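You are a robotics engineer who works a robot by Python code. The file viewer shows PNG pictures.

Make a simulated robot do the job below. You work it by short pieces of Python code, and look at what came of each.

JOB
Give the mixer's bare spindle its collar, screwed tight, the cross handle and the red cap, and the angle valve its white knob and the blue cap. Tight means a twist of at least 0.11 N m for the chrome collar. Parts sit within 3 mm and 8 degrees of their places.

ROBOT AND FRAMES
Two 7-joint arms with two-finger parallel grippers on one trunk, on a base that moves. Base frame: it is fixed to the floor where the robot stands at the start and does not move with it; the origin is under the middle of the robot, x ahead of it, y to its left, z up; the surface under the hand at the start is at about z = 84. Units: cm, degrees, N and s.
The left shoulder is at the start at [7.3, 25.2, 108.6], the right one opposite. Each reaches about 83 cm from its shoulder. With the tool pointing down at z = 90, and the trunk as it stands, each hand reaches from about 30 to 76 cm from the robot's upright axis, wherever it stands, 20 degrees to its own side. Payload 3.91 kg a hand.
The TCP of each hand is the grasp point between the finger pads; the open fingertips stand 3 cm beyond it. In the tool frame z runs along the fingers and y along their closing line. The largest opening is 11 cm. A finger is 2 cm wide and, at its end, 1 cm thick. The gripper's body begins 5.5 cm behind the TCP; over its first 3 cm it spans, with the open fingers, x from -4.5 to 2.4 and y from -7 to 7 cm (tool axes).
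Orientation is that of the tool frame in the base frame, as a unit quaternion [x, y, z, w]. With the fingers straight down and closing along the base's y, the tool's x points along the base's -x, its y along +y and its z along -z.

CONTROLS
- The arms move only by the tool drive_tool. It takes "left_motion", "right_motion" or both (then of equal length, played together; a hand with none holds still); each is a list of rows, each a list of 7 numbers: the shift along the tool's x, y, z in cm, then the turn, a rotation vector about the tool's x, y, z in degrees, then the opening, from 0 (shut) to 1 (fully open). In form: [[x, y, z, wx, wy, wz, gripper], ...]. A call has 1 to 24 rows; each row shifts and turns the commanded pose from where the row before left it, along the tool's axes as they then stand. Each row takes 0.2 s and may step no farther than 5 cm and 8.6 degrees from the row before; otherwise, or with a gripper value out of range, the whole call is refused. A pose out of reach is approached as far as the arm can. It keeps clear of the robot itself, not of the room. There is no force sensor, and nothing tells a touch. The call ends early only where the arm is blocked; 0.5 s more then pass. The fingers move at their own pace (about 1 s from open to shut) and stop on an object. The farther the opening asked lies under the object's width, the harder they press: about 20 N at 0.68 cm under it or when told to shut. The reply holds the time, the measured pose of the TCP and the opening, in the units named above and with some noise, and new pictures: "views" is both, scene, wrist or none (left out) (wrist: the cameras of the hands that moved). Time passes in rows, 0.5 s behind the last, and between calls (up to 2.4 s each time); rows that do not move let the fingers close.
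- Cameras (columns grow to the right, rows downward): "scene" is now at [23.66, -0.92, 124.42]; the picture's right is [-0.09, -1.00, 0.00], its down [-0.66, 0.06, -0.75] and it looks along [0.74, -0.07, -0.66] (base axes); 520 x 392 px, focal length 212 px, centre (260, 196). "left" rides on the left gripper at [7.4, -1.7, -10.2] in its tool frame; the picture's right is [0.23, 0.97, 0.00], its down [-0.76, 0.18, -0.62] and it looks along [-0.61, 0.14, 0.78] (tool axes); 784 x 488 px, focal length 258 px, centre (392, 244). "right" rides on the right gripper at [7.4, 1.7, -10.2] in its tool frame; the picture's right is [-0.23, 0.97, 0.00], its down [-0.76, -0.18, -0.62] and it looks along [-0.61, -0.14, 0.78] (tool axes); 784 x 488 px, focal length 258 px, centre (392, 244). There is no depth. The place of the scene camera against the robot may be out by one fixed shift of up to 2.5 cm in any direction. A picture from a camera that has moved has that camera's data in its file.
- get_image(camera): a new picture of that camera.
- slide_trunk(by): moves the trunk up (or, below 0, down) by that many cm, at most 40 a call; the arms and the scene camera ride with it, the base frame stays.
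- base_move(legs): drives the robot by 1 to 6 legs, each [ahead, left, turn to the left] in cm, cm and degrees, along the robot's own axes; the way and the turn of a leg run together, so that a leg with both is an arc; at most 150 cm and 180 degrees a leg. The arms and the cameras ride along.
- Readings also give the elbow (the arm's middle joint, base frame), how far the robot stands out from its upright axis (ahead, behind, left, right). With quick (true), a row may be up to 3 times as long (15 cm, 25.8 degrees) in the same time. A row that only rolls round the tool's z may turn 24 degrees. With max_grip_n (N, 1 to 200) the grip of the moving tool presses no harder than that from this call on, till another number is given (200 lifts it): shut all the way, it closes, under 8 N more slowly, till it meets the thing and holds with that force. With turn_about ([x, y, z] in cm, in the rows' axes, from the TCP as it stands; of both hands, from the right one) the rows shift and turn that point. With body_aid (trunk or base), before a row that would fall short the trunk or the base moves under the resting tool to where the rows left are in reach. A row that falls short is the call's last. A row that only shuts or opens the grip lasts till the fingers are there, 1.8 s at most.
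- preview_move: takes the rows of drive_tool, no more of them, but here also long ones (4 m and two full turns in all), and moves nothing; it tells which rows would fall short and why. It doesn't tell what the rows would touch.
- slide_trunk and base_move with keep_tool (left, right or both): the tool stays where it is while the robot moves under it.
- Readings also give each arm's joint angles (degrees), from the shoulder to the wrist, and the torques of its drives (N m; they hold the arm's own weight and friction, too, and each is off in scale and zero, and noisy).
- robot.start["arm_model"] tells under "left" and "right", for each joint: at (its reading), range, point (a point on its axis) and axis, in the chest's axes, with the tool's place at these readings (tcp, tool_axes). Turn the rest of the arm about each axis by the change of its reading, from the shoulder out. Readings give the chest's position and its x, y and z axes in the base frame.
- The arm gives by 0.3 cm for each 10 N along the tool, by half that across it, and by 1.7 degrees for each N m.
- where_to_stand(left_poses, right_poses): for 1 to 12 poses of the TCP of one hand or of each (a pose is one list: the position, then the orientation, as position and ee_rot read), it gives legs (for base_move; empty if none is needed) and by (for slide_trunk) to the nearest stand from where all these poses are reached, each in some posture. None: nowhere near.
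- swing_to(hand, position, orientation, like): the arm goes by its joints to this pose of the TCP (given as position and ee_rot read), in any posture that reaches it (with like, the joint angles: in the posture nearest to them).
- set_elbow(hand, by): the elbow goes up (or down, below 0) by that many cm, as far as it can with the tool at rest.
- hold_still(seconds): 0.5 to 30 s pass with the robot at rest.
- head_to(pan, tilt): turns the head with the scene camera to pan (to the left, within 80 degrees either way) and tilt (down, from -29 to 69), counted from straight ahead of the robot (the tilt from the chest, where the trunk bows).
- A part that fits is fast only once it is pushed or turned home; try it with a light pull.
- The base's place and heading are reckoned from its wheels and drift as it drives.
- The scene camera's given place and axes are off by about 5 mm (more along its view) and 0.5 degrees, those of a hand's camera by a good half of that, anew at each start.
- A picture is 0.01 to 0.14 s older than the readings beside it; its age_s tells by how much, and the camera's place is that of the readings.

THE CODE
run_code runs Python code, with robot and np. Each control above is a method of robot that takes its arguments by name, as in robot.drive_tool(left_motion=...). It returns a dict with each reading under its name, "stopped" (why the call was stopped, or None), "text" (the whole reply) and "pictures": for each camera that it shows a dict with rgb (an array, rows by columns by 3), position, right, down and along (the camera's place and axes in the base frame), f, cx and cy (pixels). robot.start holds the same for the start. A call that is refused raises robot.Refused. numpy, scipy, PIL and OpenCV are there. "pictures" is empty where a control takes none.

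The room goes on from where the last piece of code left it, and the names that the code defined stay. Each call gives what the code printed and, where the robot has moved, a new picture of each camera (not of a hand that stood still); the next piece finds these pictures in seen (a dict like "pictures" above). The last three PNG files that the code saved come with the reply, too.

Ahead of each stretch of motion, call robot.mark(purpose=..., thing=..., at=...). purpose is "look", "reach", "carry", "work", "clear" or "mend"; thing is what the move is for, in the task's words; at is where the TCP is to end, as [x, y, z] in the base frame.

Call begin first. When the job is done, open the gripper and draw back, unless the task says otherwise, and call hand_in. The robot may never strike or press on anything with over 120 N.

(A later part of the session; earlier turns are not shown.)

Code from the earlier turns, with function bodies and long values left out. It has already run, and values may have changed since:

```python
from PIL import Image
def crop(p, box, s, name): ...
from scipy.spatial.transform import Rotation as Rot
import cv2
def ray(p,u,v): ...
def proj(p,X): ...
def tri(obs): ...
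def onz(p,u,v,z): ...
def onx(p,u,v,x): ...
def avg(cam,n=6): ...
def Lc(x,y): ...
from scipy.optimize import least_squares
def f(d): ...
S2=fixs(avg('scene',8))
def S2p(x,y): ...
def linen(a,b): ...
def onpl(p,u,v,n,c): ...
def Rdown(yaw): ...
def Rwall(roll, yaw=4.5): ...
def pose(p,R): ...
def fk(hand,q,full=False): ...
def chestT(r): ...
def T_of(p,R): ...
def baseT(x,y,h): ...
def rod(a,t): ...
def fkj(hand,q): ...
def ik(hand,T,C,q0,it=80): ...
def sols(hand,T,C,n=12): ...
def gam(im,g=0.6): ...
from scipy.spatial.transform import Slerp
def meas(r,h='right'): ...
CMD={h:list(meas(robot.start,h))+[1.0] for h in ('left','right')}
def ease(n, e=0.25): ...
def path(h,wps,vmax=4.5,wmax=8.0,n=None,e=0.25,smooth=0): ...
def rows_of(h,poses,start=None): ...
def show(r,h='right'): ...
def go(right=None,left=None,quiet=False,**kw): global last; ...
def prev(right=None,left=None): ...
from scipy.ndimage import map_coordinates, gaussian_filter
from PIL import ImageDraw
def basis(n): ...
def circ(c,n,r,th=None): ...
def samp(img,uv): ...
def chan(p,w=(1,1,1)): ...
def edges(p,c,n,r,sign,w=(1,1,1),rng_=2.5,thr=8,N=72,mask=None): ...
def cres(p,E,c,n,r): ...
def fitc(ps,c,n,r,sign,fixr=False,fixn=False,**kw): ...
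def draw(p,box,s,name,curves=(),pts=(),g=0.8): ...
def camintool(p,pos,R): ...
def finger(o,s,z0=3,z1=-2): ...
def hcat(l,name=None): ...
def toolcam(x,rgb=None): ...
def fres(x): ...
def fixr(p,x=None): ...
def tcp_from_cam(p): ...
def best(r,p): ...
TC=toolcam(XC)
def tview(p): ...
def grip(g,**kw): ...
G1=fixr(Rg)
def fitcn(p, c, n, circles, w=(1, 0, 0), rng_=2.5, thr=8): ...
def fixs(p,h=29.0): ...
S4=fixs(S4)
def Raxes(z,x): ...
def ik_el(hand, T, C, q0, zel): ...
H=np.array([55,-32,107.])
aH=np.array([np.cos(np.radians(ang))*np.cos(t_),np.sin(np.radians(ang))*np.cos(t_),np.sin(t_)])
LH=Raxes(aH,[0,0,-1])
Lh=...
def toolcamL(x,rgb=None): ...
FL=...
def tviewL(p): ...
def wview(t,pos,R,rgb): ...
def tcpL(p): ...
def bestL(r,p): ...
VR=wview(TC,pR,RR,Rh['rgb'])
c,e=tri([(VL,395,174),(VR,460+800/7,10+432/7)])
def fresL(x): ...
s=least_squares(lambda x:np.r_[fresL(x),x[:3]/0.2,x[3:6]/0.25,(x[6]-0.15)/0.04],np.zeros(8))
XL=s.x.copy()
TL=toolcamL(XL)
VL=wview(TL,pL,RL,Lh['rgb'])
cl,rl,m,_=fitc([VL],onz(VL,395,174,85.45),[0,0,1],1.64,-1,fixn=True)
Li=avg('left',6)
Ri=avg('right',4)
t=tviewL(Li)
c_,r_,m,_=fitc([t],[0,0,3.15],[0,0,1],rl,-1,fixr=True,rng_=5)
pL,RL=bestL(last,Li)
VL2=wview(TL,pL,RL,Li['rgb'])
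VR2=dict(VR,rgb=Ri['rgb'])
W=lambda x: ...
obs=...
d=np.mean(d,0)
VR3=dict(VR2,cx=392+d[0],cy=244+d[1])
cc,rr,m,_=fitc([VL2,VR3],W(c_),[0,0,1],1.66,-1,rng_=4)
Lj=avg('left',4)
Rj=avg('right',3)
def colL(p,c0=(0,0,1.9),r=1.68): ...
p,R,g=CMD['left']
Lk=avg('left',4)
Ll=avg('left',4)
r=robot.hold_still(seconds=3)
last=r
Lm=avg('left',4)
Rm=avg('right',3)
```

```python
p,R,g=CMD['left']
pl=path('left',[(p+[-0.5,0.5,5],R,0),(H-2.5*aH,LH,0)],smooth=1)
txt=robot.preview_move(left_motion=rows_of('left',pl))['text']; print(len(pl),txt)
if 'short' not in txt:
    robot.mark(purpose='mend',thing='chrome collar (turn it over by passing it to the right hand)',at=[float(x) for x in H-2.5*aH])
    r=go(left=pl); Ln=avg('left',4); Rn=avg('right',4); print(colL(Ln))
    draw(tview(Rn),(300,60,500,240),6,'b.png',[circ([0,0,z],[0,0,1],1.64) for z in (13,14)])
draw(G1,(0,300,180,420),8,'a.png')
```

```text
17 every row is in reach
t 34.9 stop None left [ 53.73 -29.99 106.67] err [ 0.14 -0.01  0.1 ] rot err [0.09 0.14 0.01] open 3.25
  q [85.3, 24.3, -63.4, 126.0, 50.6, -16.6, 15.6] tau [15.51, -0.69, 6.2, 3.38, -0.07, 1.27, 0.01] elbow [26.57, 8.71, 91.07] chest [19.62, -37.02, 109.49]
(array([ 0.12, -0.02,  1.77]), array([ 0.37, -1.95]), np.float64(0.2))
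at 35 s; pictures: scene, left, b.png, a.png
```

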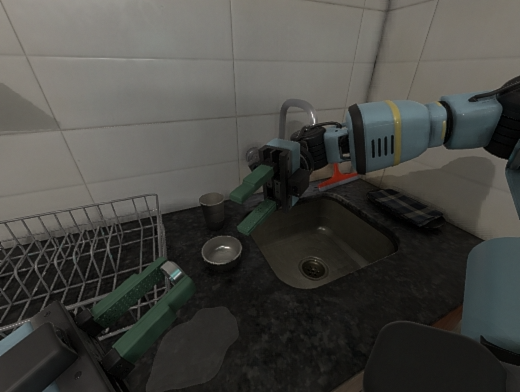

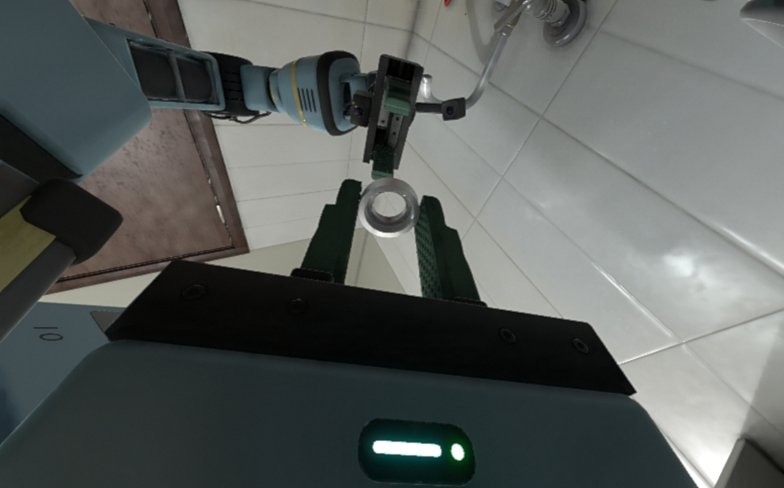

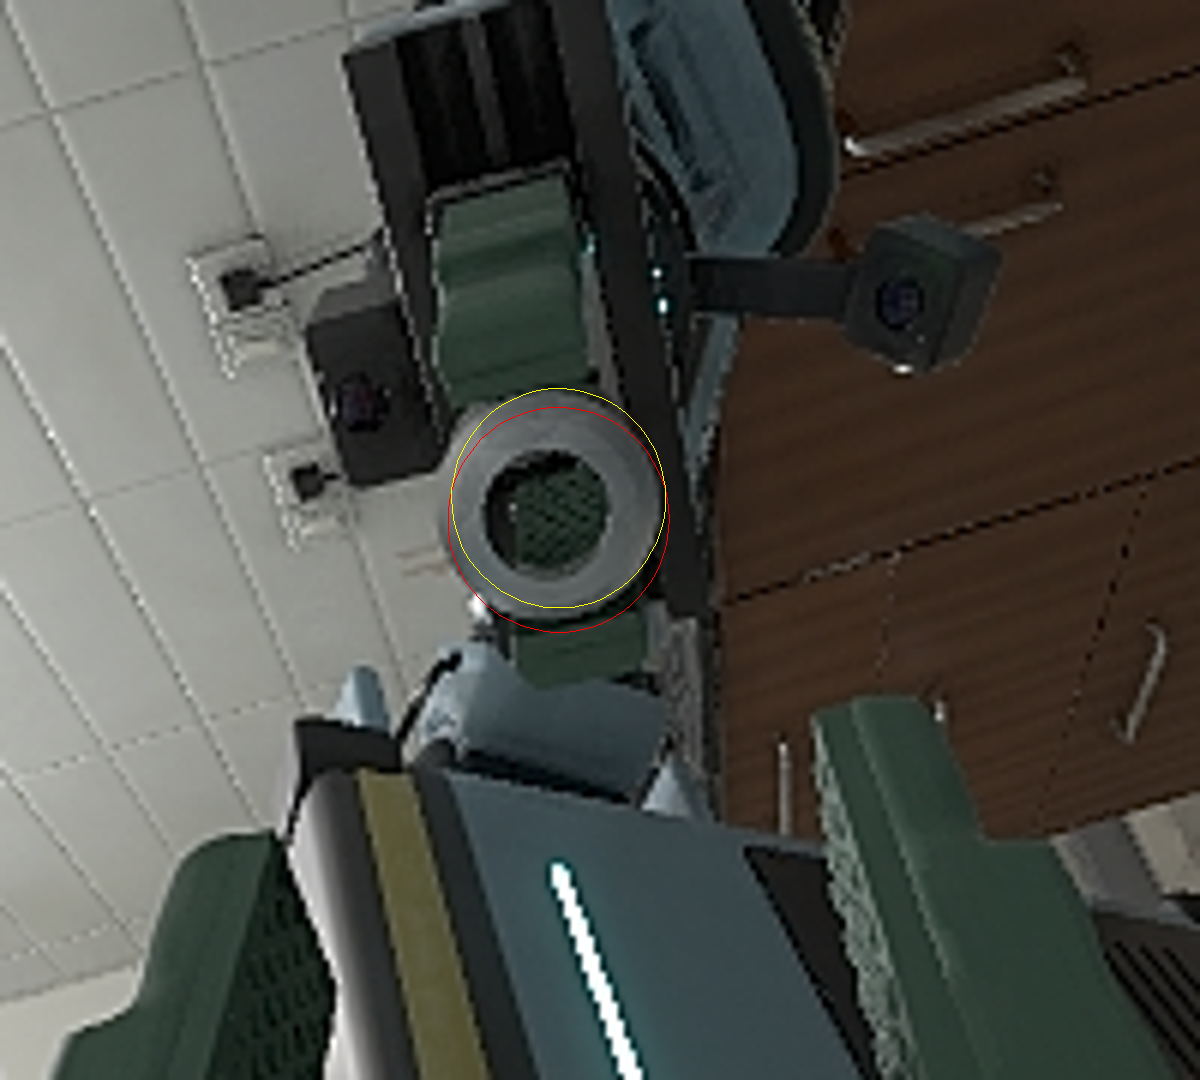

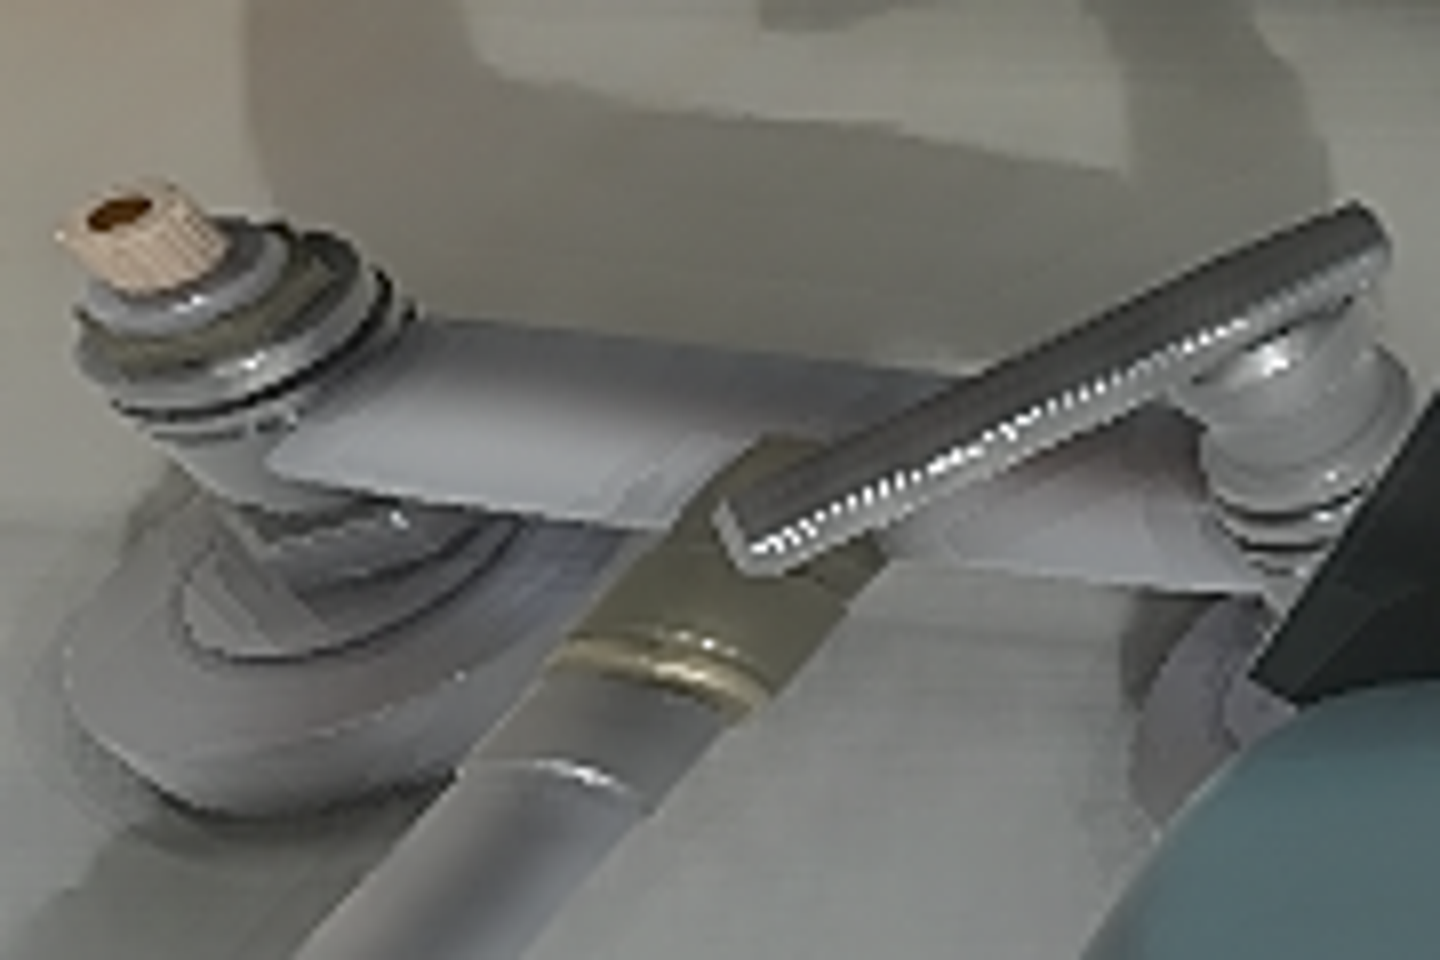

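```python
pL,RL=bestL(last,Ln); pR,RR=best(last,Rn)
cw=pL+RL.apply([0.06,-0.02,3.05]); cR=RR.inv().apply(cw-pR); print('by arm readings',cR)
t=tview(Rn); c_,r_,m,_=fitc([t],cR,[0,0,1],0.925,+1,fixn=True,w=(1,0,0),rng_=4); print('by picture',c_,r_,m)
p,R,g=CMD['right']
r=go(path('right',[(p+R.apply([c_[0],c_[1],c_[2]-4.0]),R,0.42)],vmax=3.0))
Ro=avg('right',4); Lo=avg('left',4); t=tview(Ro)
pR,RR=best(last,Ro); pL,RL=bestL(last,Lo); print('by arm readings',RR.inv().apply(pL+RL.apply([0.06,-0.02,3.05])-pR), (RR.inv()*RL).apply([0,0,1]))
c_,n_,m,_=fitcn(t,[0,0,4.0],[0,0,1],[(0,0.925,1,None)],rng_=5); print(c_,np.degrees(n_[:2]),m)
hcat([draw(t,(320,120,470,260),5,None,[circ(c_,n_,0.925),circ(c_+0.27*n_,n_,1.64)]),draw(tviewL(Lo),(315,120,465,260),5,None)],'a.png')
```

```text
by arm readings [ 0.04 -0.07 12.89]
by picture [ 0.21 -0.14 12.89] 0.9279069434749757 0.3
t 36.3 stop None right [ 57.69 -35.4  107.89] err [-0.07  0.18 -0.05] rot err [0.05 0.24 0.01] open 4.68
  q [0.0, 120.2, 23.4, 122.5, 21.6, 51.8, -20.6] tau [9.53, 7.33, 6.92, -1.49, 0.72, 0.26, -0.02] elbow [56.78, -77.46, 122.15] chest [19.61, -37.03, 109.49]
by arm readings [-0.19  0.12  3.89] [ 0.    0.01 -1.  ]
[-0.07  0.1   4.04] [ 5.   -9.51] 0.338206605330074
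at 36 s; pictures: scene, right, a.png
```

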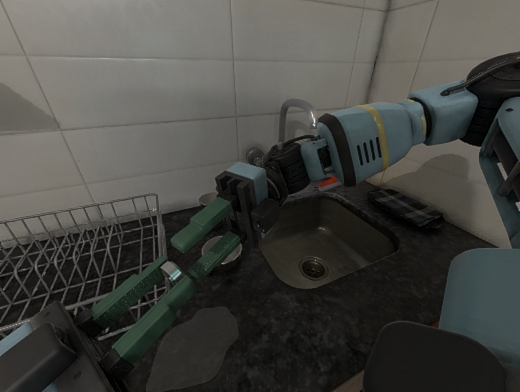

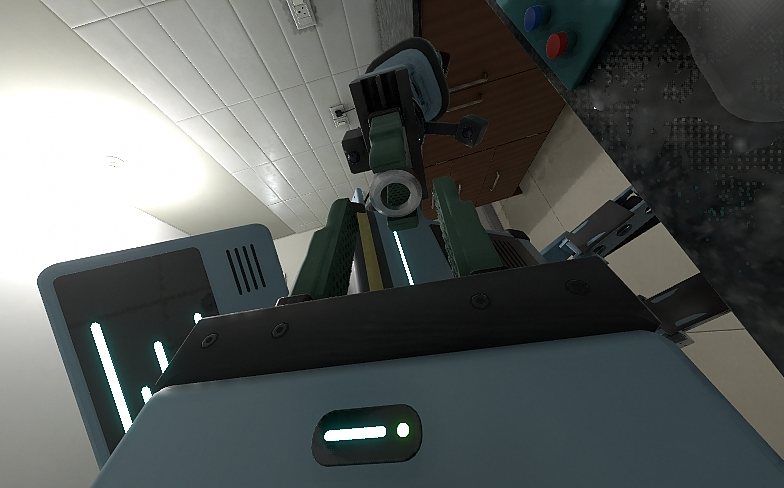

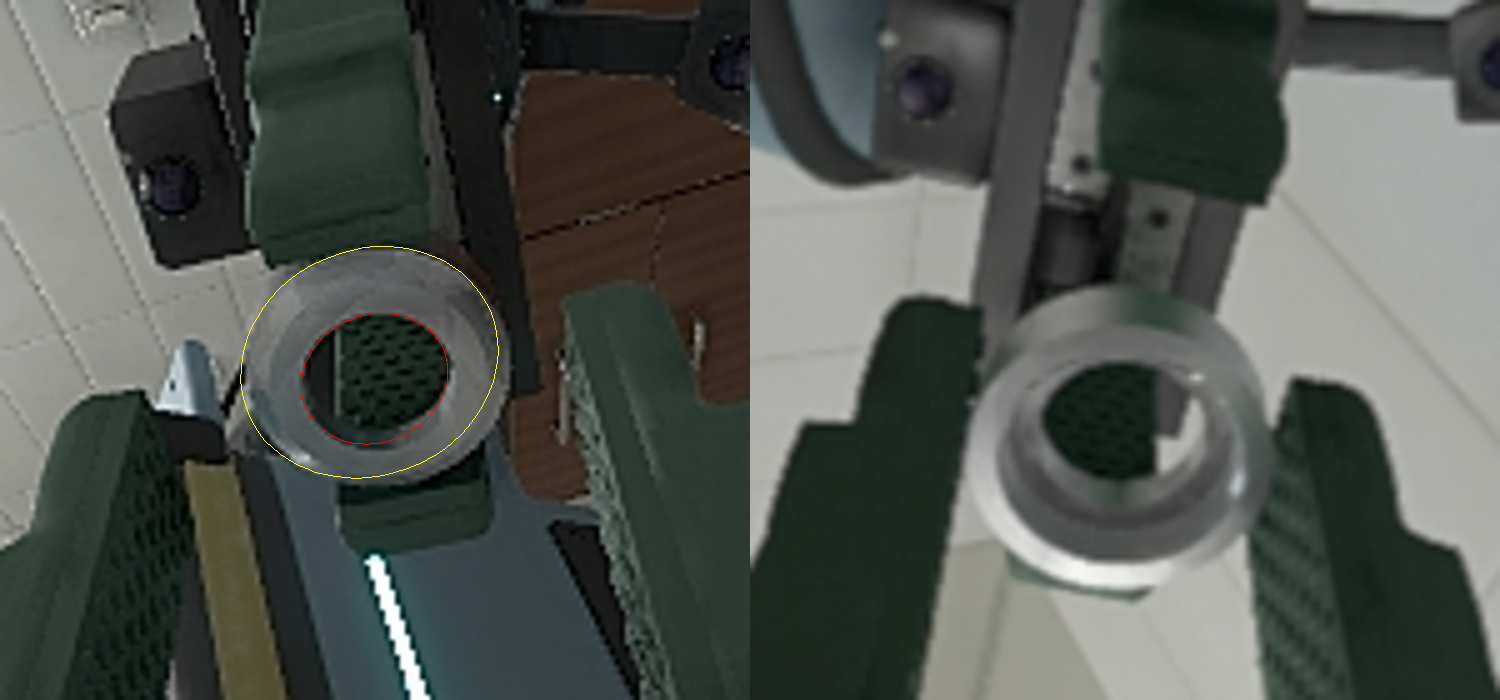

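```python
c_,r_,m,_=fitc([t],[-0.1,0.1,3.95],[0,0,1],0.925,+1,fixn=True,w=(1,0,0),rng_=3); print(c_,r_,m)
c2,r2,m,_=fitc([t],[-0.1,0.1,4.22],[0,0,1],1.64,-1,fixn=True,w=(1,0,0),rng_=3); print(c2,r2,m)
p,R,g=CMD['right']
r=go(path('right',[(p+R.apply([-0.10,0.12,2.15]),R,0.42)],vmax=1.2))
Rp=avg('right',4); Lp=avg('left',4); t=tview(Rp)
pR,RR=best(last,Rp); pL,RL=bestL(last,Lp); print('by arm readings',RR.inv().apply(pL+RL.apply([0.06,-0.02,3.05])-pR))
c_,r_,m,_=fitc([t],[0,0,1.8],[0,0,1],0.925,+1,fixn=True,w=(1,0,0),rng_=3); print(c_,r_,m)
c2,r2,m,_=fitc([t],[0,0,2.07],[0,0,1],1.64,-1,fixn=True,w=(1,0,0),rng_=3); print(c2,r2,m)
Sp=avg('scene',4)
hcat([draw(t,(320,140,470,280),5,None,[circ(c_,[0,0,1],0.925),circ(c_+[0,0,.27],[0,0,1],1.64)]),draw(tviewL(Lp),(315,140,465,280),5,None)],'a.png')
draw(Sp,(120,220,230,330),8,'b.png',g=0.6)
```

```text
[-0.07  0.12  3.95] 0.9238485015997844 0.31
[-0.09  0.14  4.22] 1.653307532725949 0.19
t 37.1 stop None right [ 56.4  -33.89 107.46] err [-0.08  0.03  0.01] rot err [0.07 0.15 0.08] open 4.68
  q [-3.0, 121.8, 26.4, 124.7, 24.0, 47.9, -22.9] tau [9.81, 6.79, 6.78, -1.43, 0.65, 0.24, -0.05] elbow [57.65, -76.36, 122.31] chest [19.62, -37.01, 109.49]
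by arm readings [0.07 0.02 1.76]
[0.14 0.01 1.8 ] 0.9361024977056656 0.21
[0.13 0.   2.07] 1.6664677885320482 0.15
at 37 s; pictures: scene, right, a.png, b.png
```

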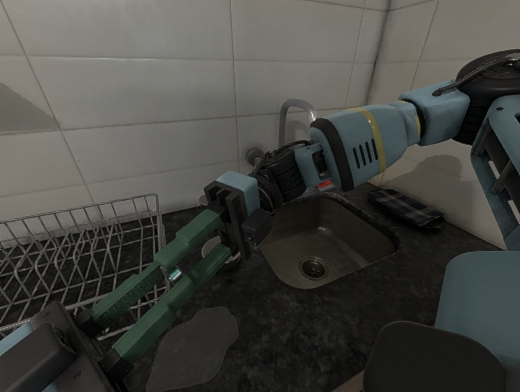

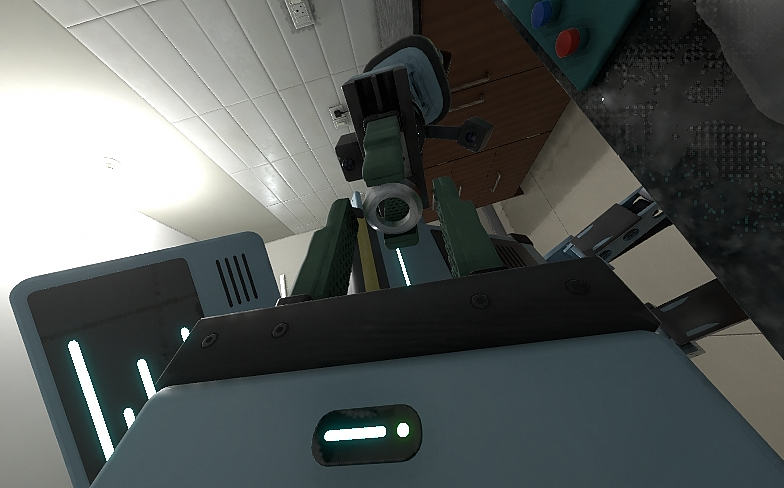

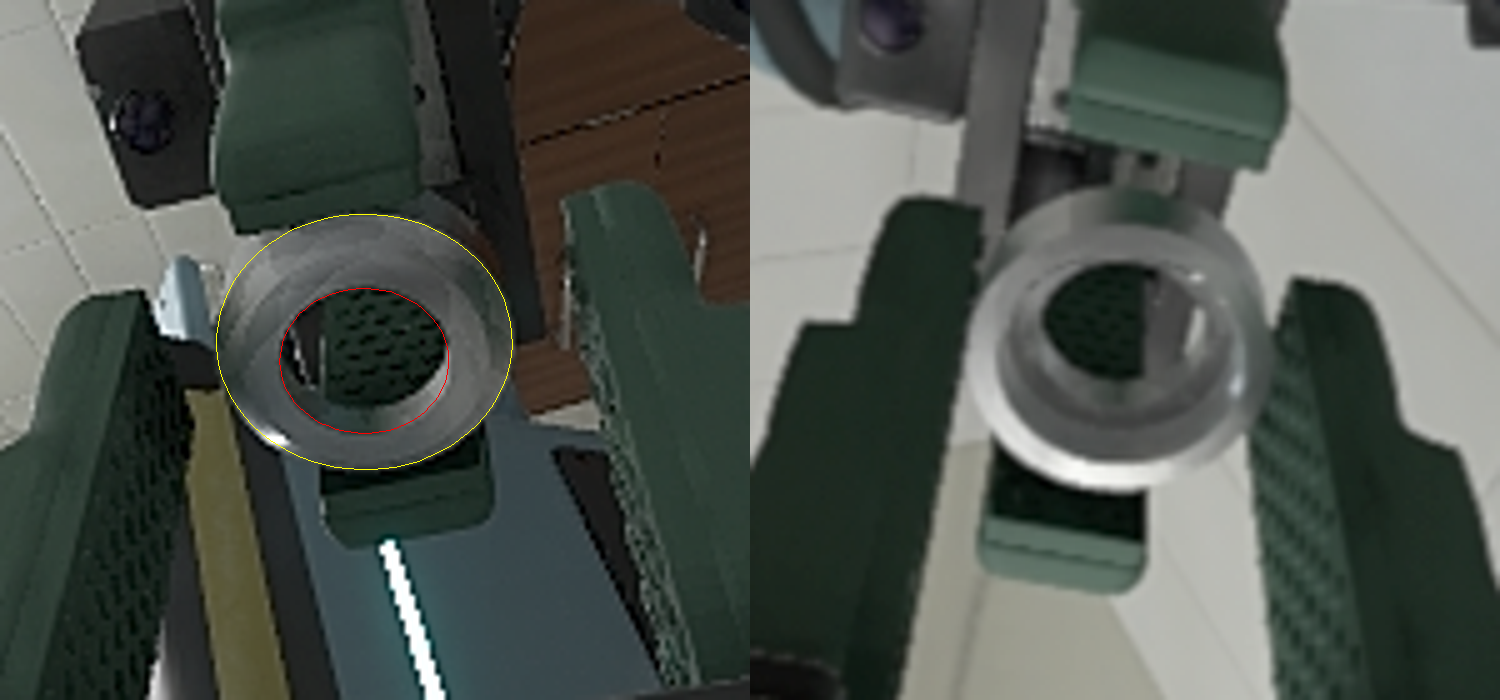

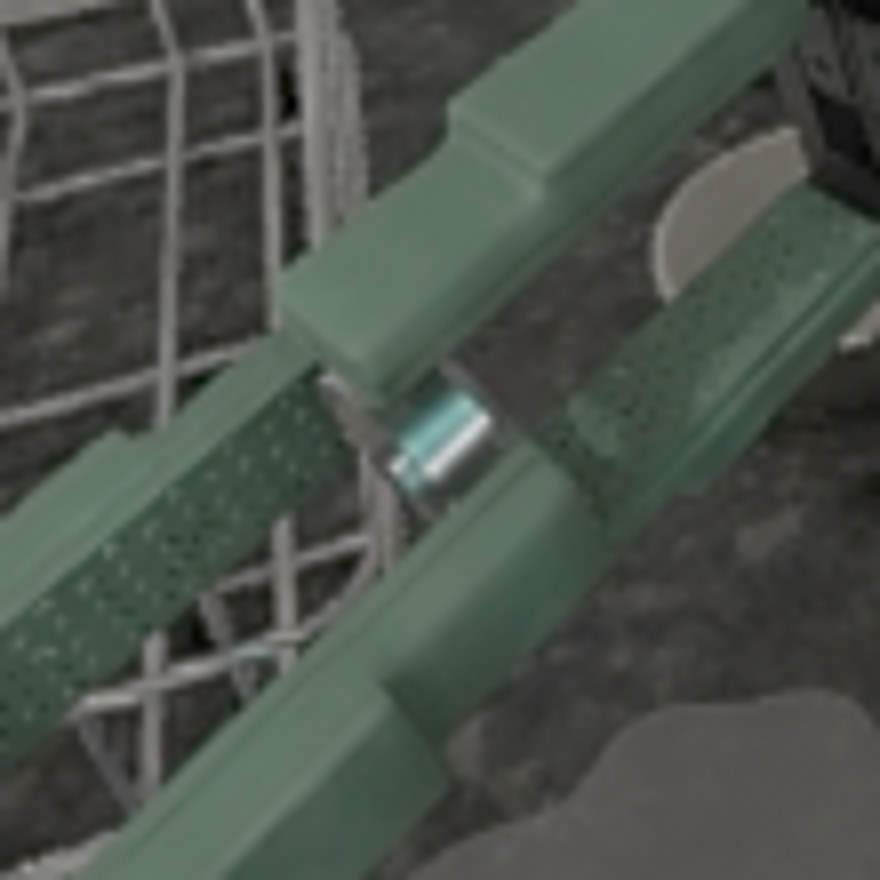

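```python
def colR(p,z=1.8):
    t=tview(p); a=fitc([t],[0,0,z],[0,0,1],0.93,+1,fixn=True,w=(1,0,0),rng_=3); b=fitc([t],[0,0,z+.27],[0,0,1],1.65,0,fixn=True,w=(1,0,0),rng_=3)
    return a[0],round(a[1],3),a[2],b[0],round(b[1],3),b[2]
p,R,g=CMD['right']
r=go([(p+R.apply([0.14,0,0]),R,0.42),(p+R.apply([0.14,0,0]),R,0.0)],max_grip_n=8)
if 3.0<r['right_opening']<3.5:
    p,R,g=CMD['left']
    t_=np.radians(-60); zP=np.array([np.cos(np.radians(-55))*np.cos(t_),np.sin(np.radians(-55))*np.cos(t_),np.sin(t_)])
    RP=LH*Rot.from_euler('y',70,degrees=True); print(RP.apply([0,0,1]),zP)
    sv=list(CMD['left']); CMD['left']=[p,R,0.45]
    pl=[(p,R,0.45)]+path('left',[(p-5*aH,R,0.45),((34,9,107),RP,0.45)],smooth=1); CMD['left']=sv
    txt=robot.preview_move(left_motion=rows_of('left',pl))['text']; print(len(pl),txt)
    if 'short' not in txt and RP.apply([0,0,1])[2]<0:
        robot.mark(purpose='clear',thing='left hand lets go of the chrome collar',at=[34,9,107])
        r=go(left=pl); Rq=avg('right',4); print(colR(Rq))
        draw(tview(Rq),(320,140,470,280),6,'a.png')
draw(Ln,(430,0,620,120),7,'b.png')
```

```text
t 38.4 stop None right [ 56.43 -33.72 107.5 ] err [-0.16  0.12  0.05] rot err [-0.24  0.22 -0.07] open 3.28
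  q [-3.2, 122.0, 26.6, 124.4, 24.2, 48.0, -22.8] tau [9.46, 7.49, 7.48, -1.87, 0.75, 0.36, -0.02] elbow [57.69, -76.02, 122.37] chest [19.62, -37.02, 109.49]
[ 0.29 -0.41 -0.87] [ 0.29 -0.41 -0.87]
13 every row is in reach
t 42.9 stop None left [ 33.88   9.   107.26] err [-0.12  0.    0.26] rot err [ 0.08 -0.03 -0.41] open 4.93
  q [157.2, 80.2, -101.7, 114.5, -52.3, 88.0, 136.3] tau [10.19, -8.53, 7.17, -1.92, 0.2, -0.16, -0.08] elbow [-0.42, 17.56, 112.79] chest [19.53, -37.03, 109.21]
(array([0. , 0. , 1.8]), np.float64(0.903), np.float64(0.75), array([-0.05,  0.04,  2.07]), np.float64(1.663), np.float64(0.17))
at 43 s; pictures: scene, right, left, a.png, b.png
```

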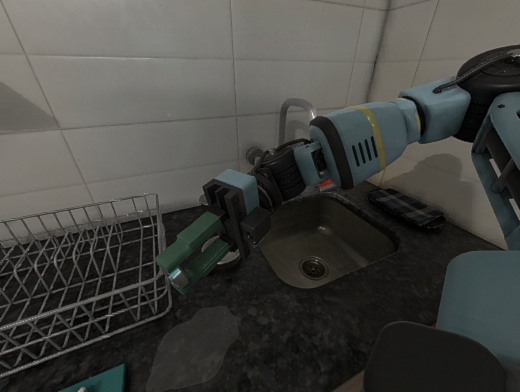

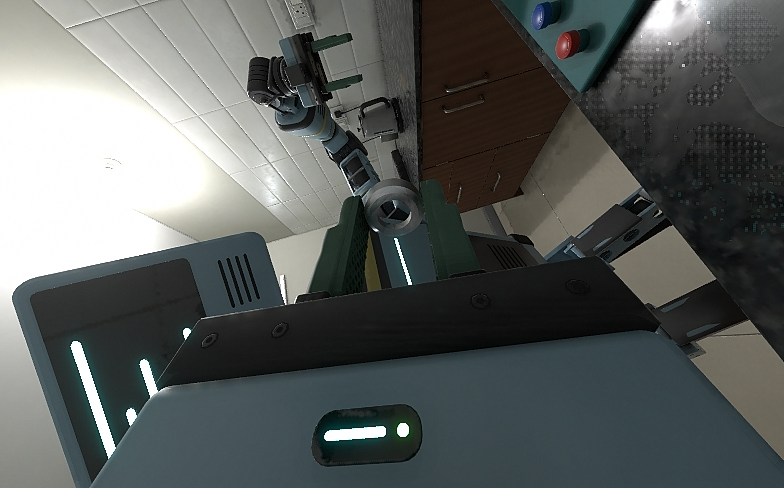

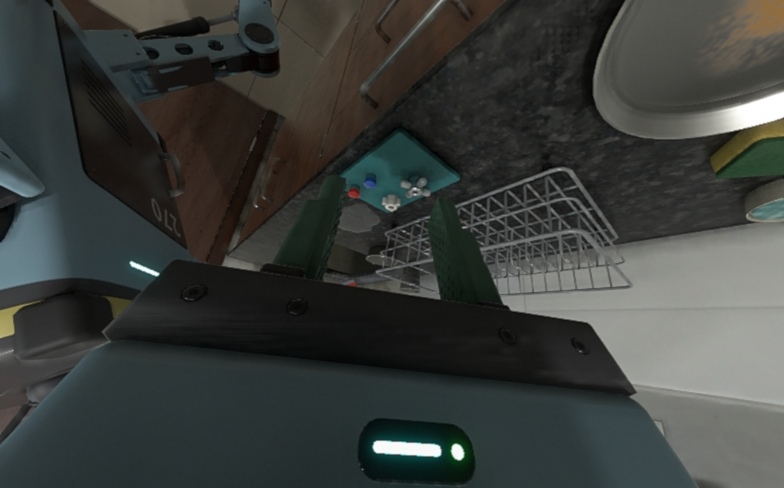

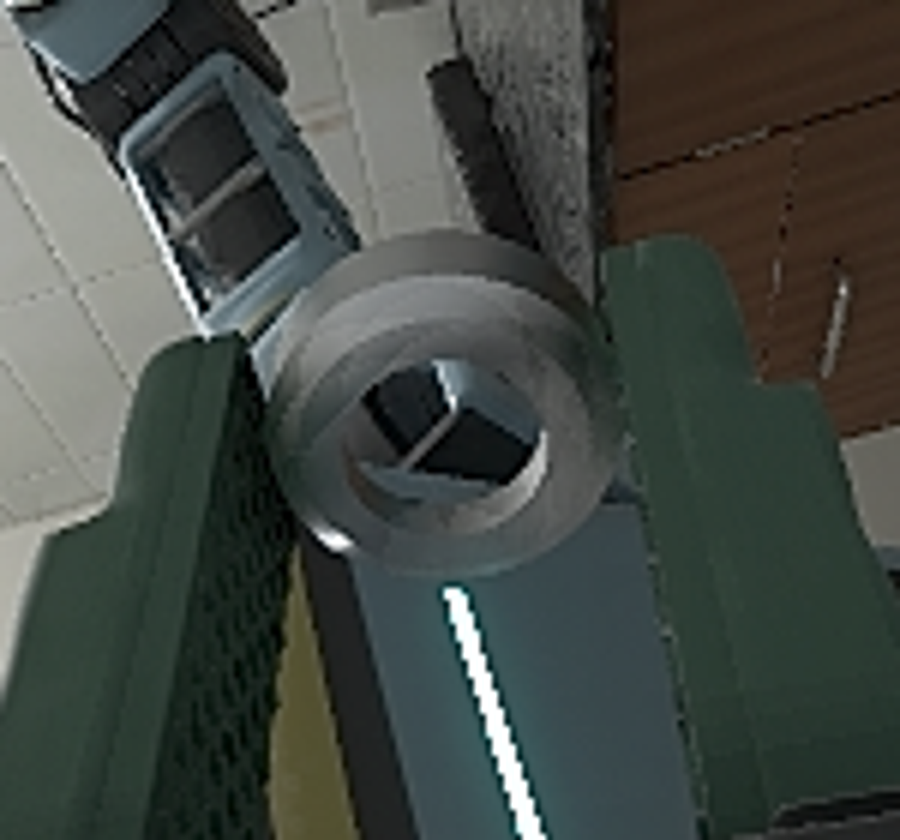

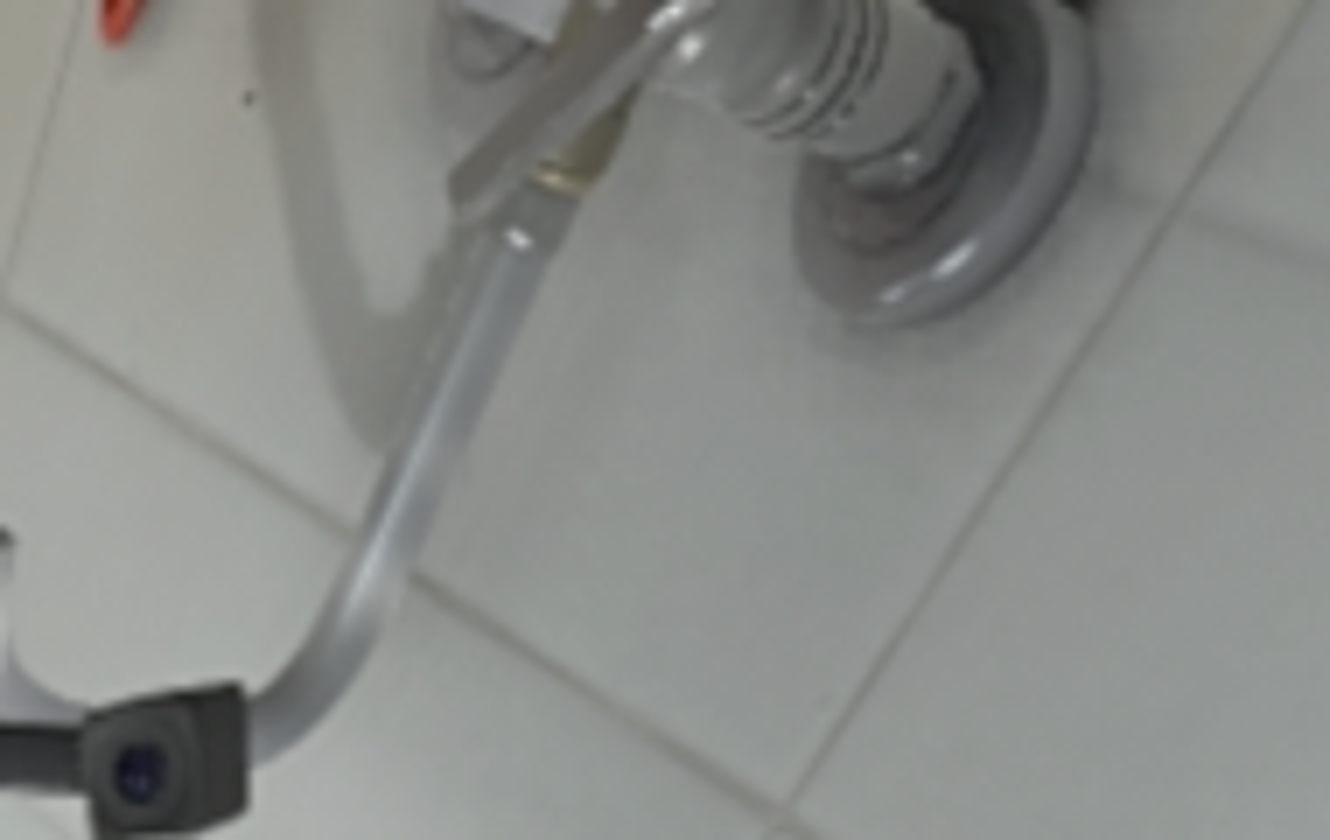

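```python
pLn,RLn=tcpL(Ln); VLn=wview(TL,pLn,RLn,Ln['rgb']); SP=fixs(Sp)
print('brass ring',tri([(G1,655/8,300+670/8),(VLn,430+560/7,178/7)]))
print('lever end',tri([(G1,738/8,300+535/8),(VLn,430+460/7,205/7)]))
print('spout top',tri([(S2,220+480/10,120+130/10),(SP,296,102)]))
print('spout outlet',tri([(S2,220+640/10,120+272/10),(SP,314,128)]))
nW=np.array([np.cos(np.radians(4.5)),np.sin(np.radians(4.5)),0])
for c in (90,92,94): print(c,onpl(G1,15,327,nW,c),onpl(S4,768/2.5,405/2.5,nW,c),onpl(S4,828/2.5,393/2.5,nW,c+3))
Cn=chestT(last); qr=np.array(last['right_joint angles'])
def sim(poses,q,C,h='right',every=3):
    for i,(p,R,g) in enumerate(poses):
        q,e,el=ik(h,T_of(p,R),C,q)
        if i%every==every-1 or i==len(poses)-1: print(i,q.round(),round(e,2),'el',el,'tip',p+R.apply([0,0,3]),'cam',p+R.apply([9,1.7,-11]))
    return q
for roll in (-90,-150):
    pr=path('right',[((68,-58,106),Rwall(-90,yaw=55),0),((84,-75,100),Rwall(roll),0)],smooth=2); print(len(pr)); q=sim(pr,qr,Cn); prev(pr)
```

```text
brass ring (array([103.87, -65.67, 101.98]), [array([-0.2, -0.2]), array([0.1, 0.2])])
lever end (array([ 95.89, -62.12, 102.61]), [array([-0.9, -1.2]), array([0.6, 0.8])])
spout top (array([ 95.52, -66.99, 118.73]), [array([-0. , -0.1]), array([-0. ,  0.1])])
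spout outlet (array([ 86.28, -67.98, 113.52]), [array([0.1, 0.5]), array([-0.1, -0.7])])
90 [ 95.88 -71.19 100.01] [ 96.05 -73.34  99.57] [100.06 -86.05  98.45]
92 [ 98.01 -72.81  99.12] [ 98.16 -74.67  98.64] [102.2  -87.74  97.53]
94 [100.15 -74.43  98.22] [100.27 -76.    97.71] [104.34 -89.44  96.62]
19
2 [ 12. 111.  12. 129.  19.  42. -19.] 0.0 el [ 54.12 -81.88 119.18] tip [ 57.26 -35.12 106.76] cam [ 71.25 -44.28 107.3 ]
5 [ 64. 111. -44. 135.  26.  34. -27.] 0.02 el [ 45.2  -87.9  117.89] tip [ 61.88 -42.26 106.49] cam [ 71.37 -56.04 106.34]
8 [ 84. 122. -70. 138.  45.  29. -46.] 0.01 el [ 37.3  -89.88 118.17] tip [ 66.85 -50.43 106.18] cam [ 70.18 -66.79 105.09]
11 [106. 125. -89. 136.  64.  15. -67.] 0.02 el [ 32.91 -91.39 112.49] tip [ 73.13 -59.01 104.85] cam [ 69.77 -75.32 103.15]
14 [ 167.  134. -122.  129.   52.  -22.  -75.] 0.01 el [ 33.86 -87.42  91.88] tip [ 81.01 -67.74 102.16] cam [ 71.46 -81.37 100.46]
17 [ 169.  129. -128.  121.   13.  -27.  -39.] 0.02 el [ 36.62 -87.76  92.87] tip [ 86.12 -73.75 100.32] cam [ 73.23 -84.28  98.62]
18 [ 169.  127. -129.  119.    8.  -27.  -34.] 0.02 el [ 37.18 -87.9   93.28] tip [ 86.99 -74.76 100.  ] cam [ 73.74 -84.84  98.3 ]
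every row is in reach
23
2 [ 10. 113.  14. 128.  20.  43. -20.] 0.02 el [ 54.58 -81.25 119.64] tip [ 56.99 -34.7  106.78] cam [ 71.17 -43.56 107.35]
5 [ 61. 110. -39. 135.  23.  34. -24.] 0.0 el [ 46.25 -87.56 117.56] tip [ 61.33 -41.38 106.52] cam [ 71.43 -54.72 106.46]
8 [ 82. 121. -68. 138.  43.  30. -45.] 0.01 el [ 38.03 -89.7  118.4 ] tip [ 66.31 -49.54 106.22] cam [ 70.34 -65.75 105.24]
11 [ 98. 126. -83. 137.  56.  18. -62.] 0.0 el [ 33.21 -90.92 115.24] tip [ 71.4  -57.15 105.29] cam [ 69.57 -73.77 104.96]
14 [120. 125. -95. 133.  54.  -3. -81.] 0.01 el [ 32.66 -91.67 108.07] tip [ 76.79 -63.03 103.28] cam [ 70.76 -78.21 106.91]
17 [ 146.  125. -112.  128.   31.  -20.  -85.] 0.0 el [ 34.36 -90.66 100.1 ] tip [ 82.   -68.9  101.51] cam [ 71.83 -80.66 107.71]
20 [ 161.  125. -124.  122.   10.  -26.  -87.] 0.01 el [ 36.43 -89.16  95.87] tip [ 85.78 -73.33 100.36] cam [ 72.93 -81.51 107.3 ]
22 [ 165.  126. -128.  119.    4.  -27.  -87.] 0.0 el [ 37.16 -88.58  94.71] tip [ 86.99 -74.76 100.  ] cam [ 73.5  -81.82 106.94]
every row is in reach
at 43 s; pictures: scene
```

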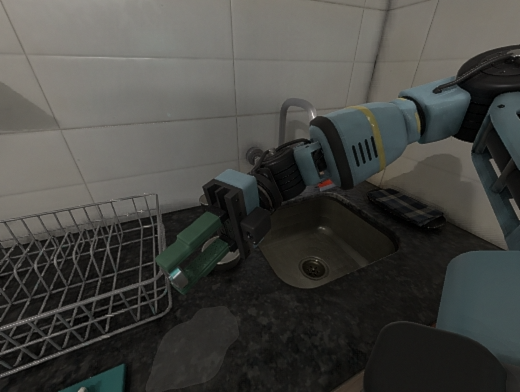

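```python
def wpath(h,p1,R1,g,bow=(0,0,0),L=19,K=8,**kw):
    p0,R0,g0=CMD[h]; w0=p0-R0.apply([0,0,L]); w1=np.array(p1,float)-R1.apply([0,0,L]); sl=Slerp([0,1],Rot.concatenate([R0,R1]))
    wps=[]
    for s in np.linspace(0,1,K+1)[1:]:
        R=sl(s); wps.append((w0+(w1-w0)*s+4*s*(1-s)*np.array(bow,float)+R.apply([0,0,L]),R,g0+(g-g0)*s))
    return path(h,wps,**kw)
P1=np.array([98,-73.3,99.0])-12*nW
pr=wpath('right',P1,Rwall(-90),0.0,bow=(2,0,1.5)); print(len(pr)); q=sim(pr,qr,Cn)
txt=robot.preview_move(right_motion=rows_of('right',pr))['text']; print(txt)
```

```text
19
2 [  0. 118.  23. 124.  25.  42. -24.] 0.0 el [ 56.7  -78.28 120.99] tip [ 59.14 -31.85 106.59] cam [ 73.12 -41.02 107.34]
5 [  8. 107.  14. 123.  25.  26. -24.] 0.0 el [ 54.39 -82.62 116.81] tip [ 68.24 -34.79 105.79] cam [ 77.68 -48.59 106.32]
8 [ 44.  96. -20. 122.  23.  10. -25.] 0.02 el [ 51.11 -86.28 111.47] tip [ 77.22 -41.36 104.67] cam [ 80.48 -57.77 104.74]
11 [ 163.  103. -133.  121.   47.   -8.  -58.] 0.02 el [ 46.78 -88.34 102.94] tip [ 84.32 -51.21 103.12] cam [ 80.86 -67.57 102.59]
14 [ 169.  115. -135.  118.   14.  -19.  -33.] 0.02 el [ 42.38 -88.6   97.61] tip [ 88.41 -63.6  101.03] cam [ 78.81 -77.25  99.82]
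17 [ 169.  122. -133.  116.    0.  -26.  -24.] 0.02 el [ 39.48 -88.33  95.03] tip [ 89.   -72.83  99.23] cam [ 76.1  -83.36  97.59]
18 [ 169.  123. -133.  116.   -1.  -27.  -23.] 0.02 el [ 39.21 -88.28  94.8 ] tip [ 89.03 -74.01  99.  ] cam [ 75.78 -84.08  97.3 ]
every row is in reach
at 43 s; pictures: scene
```

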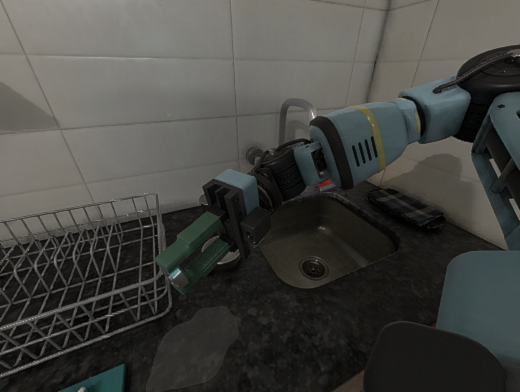

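```python
robot.mark(purpose='carry',thing='chrome collar to the mixer spindle',at=[97,-73.4,99])
r=go(pr); print(r['text'].split('right_elbow')[1])
W1=avg('right',6); W1r=last; print(colR(W1)); S5=fixs(avg('scene',6))
draw(W1,(280,60,520,260),5.5,'a.png')
```

```text
t 47.8 stop None right [ 85.94 -74.52  98.91] err [-0.1  -0.28 -0.09] rot err [-0.23  0.03  0.01] open 3.28
  q [73.5, 110.0, -73.4, 115.8, 141.5, 44.2, -130.4] tau [2.36, 11.91, 8.09, -0.47, -0.43, 0.61, -0.05] elbow [44.31, -89.02, 115.41] chest [19.54, -36.93, 109.31]
: [44.31, -89.02, 115.41]
right joints allow a turn about the tool's z of: [350.0, -90.0]
trunk travel left (down, up): [-34.8, 16.7]
robot x, y, heading: [14.24, -40.19, 29.0]
stands out: [48.8, 30.7, 64.3, 69.2]
chest position: [19.54, -36.93, 109.31]
chest axes: [[0.751, 0.4148, -0.5138], [-0.4836, 0.8753, 0.0], [0.4497, 0.2485, 0.8579]]
head pan, tilt: [-48.0, 30.0]
(array([ 0.09, -0.03,  1.8 ]), np.float64(0.806), np.float64(0.64), array([-0.04,  0.04,  2.07]), np.float64(1.644), np.float64(0.39))
at 48 s; pictures: scene, right, a.png
```

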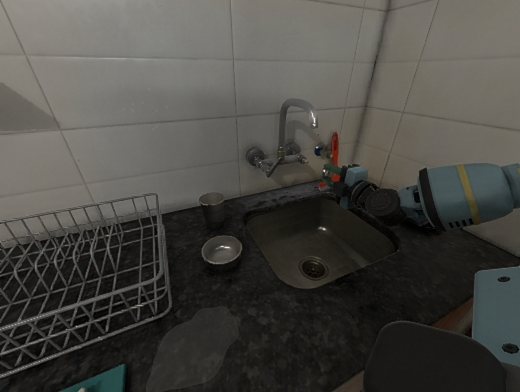

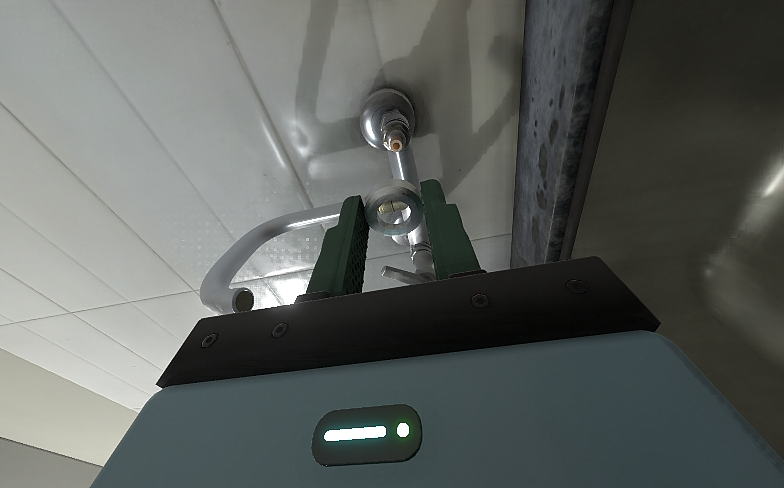

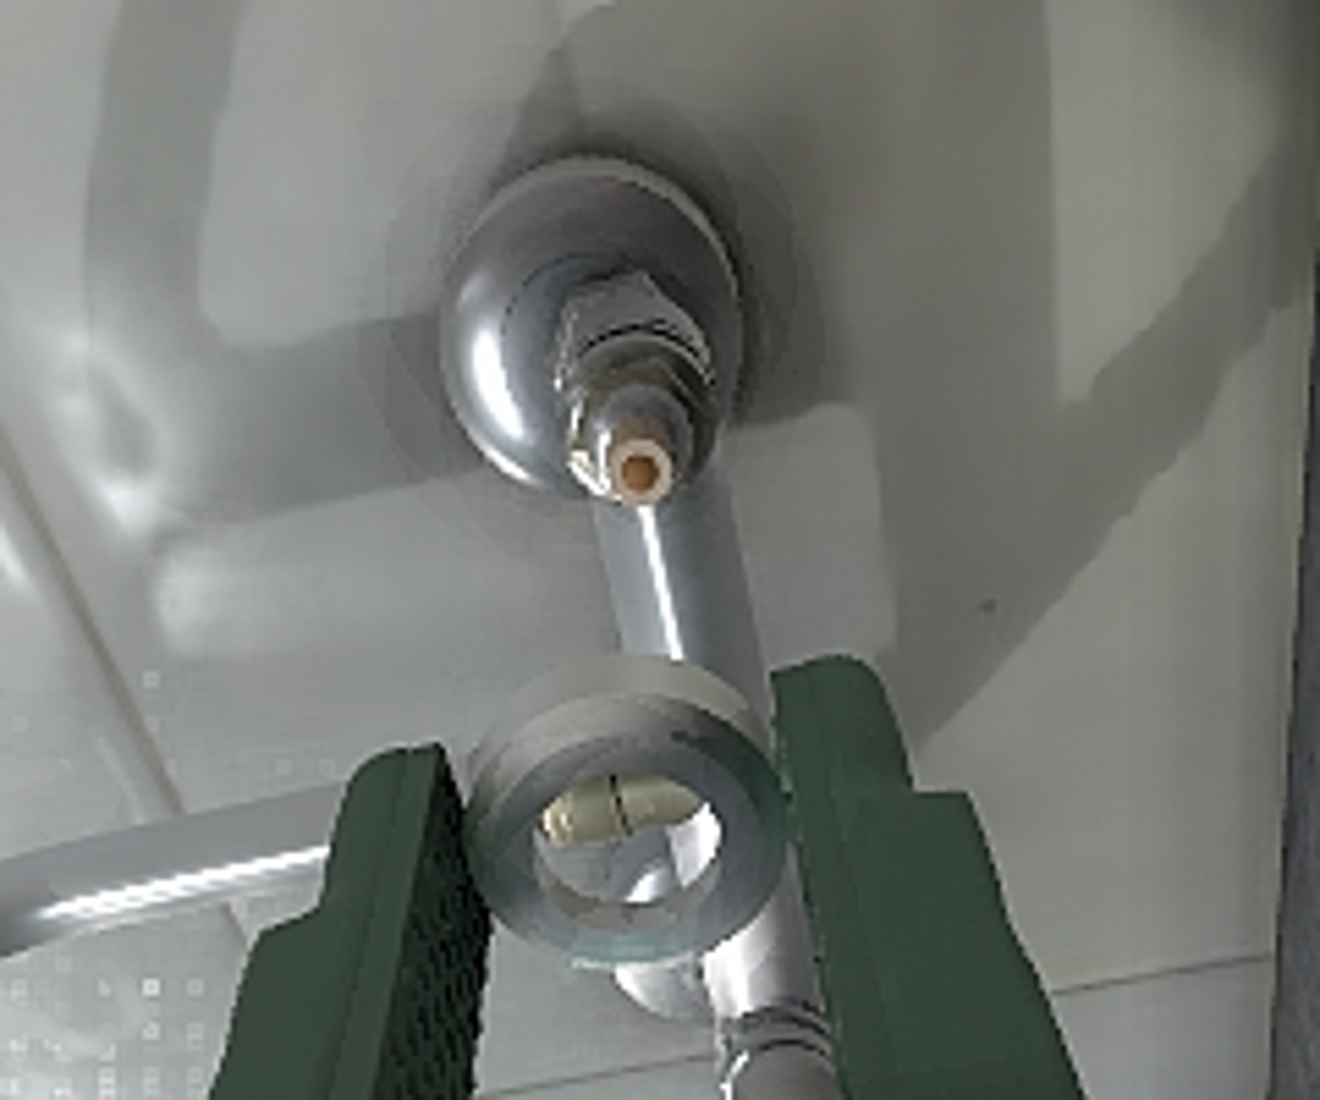

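```python
def viewR(r,p):
    a,A=best(r,p); return wview(TC,a,A,p['rgb'])
V1=viewR(W1r,W1)
def fitline(p,a,b,w=3.0,dark=True):
    img=gaussian_filter(chan(p),0.8); a=np.array(a,float); b=np.array(b,float); n=int(np.linalg.norm(b-a)/2); d=(b-a)/np.linalg.norm(b-a); nr=np.array([-d[1],d[0]])
    for it in range(2):
        P=a+(b-a)*np.linspace(0,1,n)[:,None]; s=np.arange(-w,w+.01,0.1); Q=P[:,None]+s[None,:,None]*nr
        G=(samp(img,Q+2*nr)+samp(img,Q-2*nr))/2-samp(img,Q) if dark else np.abs(samp(img,Q+nr)-samp(img,Q-nr))
        k=G.argmax(1); t=np.linspace(0,1,n); f=least_squares(lambda x:x[0]*(1-t)+x[1]*t-s[k],[0,0],loss='cauchy',f_scale=0.3)
        a=a+f.x[0]*nr; b=b+f.x[1]*nr
    return a,b,np.median(np.abs(f.fun))
def ldir(p,a,b):
    n=np.cross(ray(p,*a)[1],ray(p,*b)[1]); return n/np.linalg.norm(n)
im=Image.fromarray(cv2.createCLAHE(3.0,(4,4)).apply(cv2.cvtColor(W1['rgb'],cv2.COLOR_RGB2GRAY))).resize((1568,976),Image.BICUBIC).convert('RGB'); d=ImageDraw.Draw(im)
Ns=[]
for a,b,dk in [((525,2),(511,262),False),((216,2),(300,185),True),((62,2),(240,225),True),((2,104),(180,278),True)]:
    a,b,m=fitline(V1,a,b,dark=dk,w=5); n=ldir(V1,a,b); Ns.append(n); v=np.cross(n,[0,0,1]); print(a,b,round(m,2),(np.degrees(np.arctan2(v[1],v[0]))+90)%180, n)
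    d.line([tuple(a*2),tuple(b*2)],fill='red')
im.save('a.png')
tip1=fitc([V1],onpl(V1,280+639/5.5,60+471/5.5,nW,92),nW,0.5,-1,fixn=True,w=(1,0,-1),rng_=2,thr=3); print(tip1[:3]); uv1=proj(V1,tip1[0]); print(uv1)
print(tri([(V1,*uv1),(G1,15,300+214/8)]))
draw(S5,(240,90,360,200),9,'b.png')
```

```text
[525.49   2.03] [510.05 261.95] 0.25 6.02982605665963 [0.36 0.04 0.93]
[213.75   3.03] [301.1 184.5] 0.29 4.905917047739308 [-0.43 -0.04  0.9 ]
[61.42  2.47] [238.55 226.16] 2.05 1.2417852155842866 [-0.66 -0.01  0.75]
[  1.5  104.51] [180.53 277.45] 0.1 5.047835499345325 [-0.8  -0.07  0.59]
(array([ 98.1 , -73.9 ,  98.62]), np.float64(0.5555306877760705), np.float64(0.35))
[396.02 145.34]
(array([ 98.97, -73.56,  98.68]), [array([-0.1, -0. ]), array([ 0.1, -0.1])])
at 48 s; pictures: a.png, b.png
```

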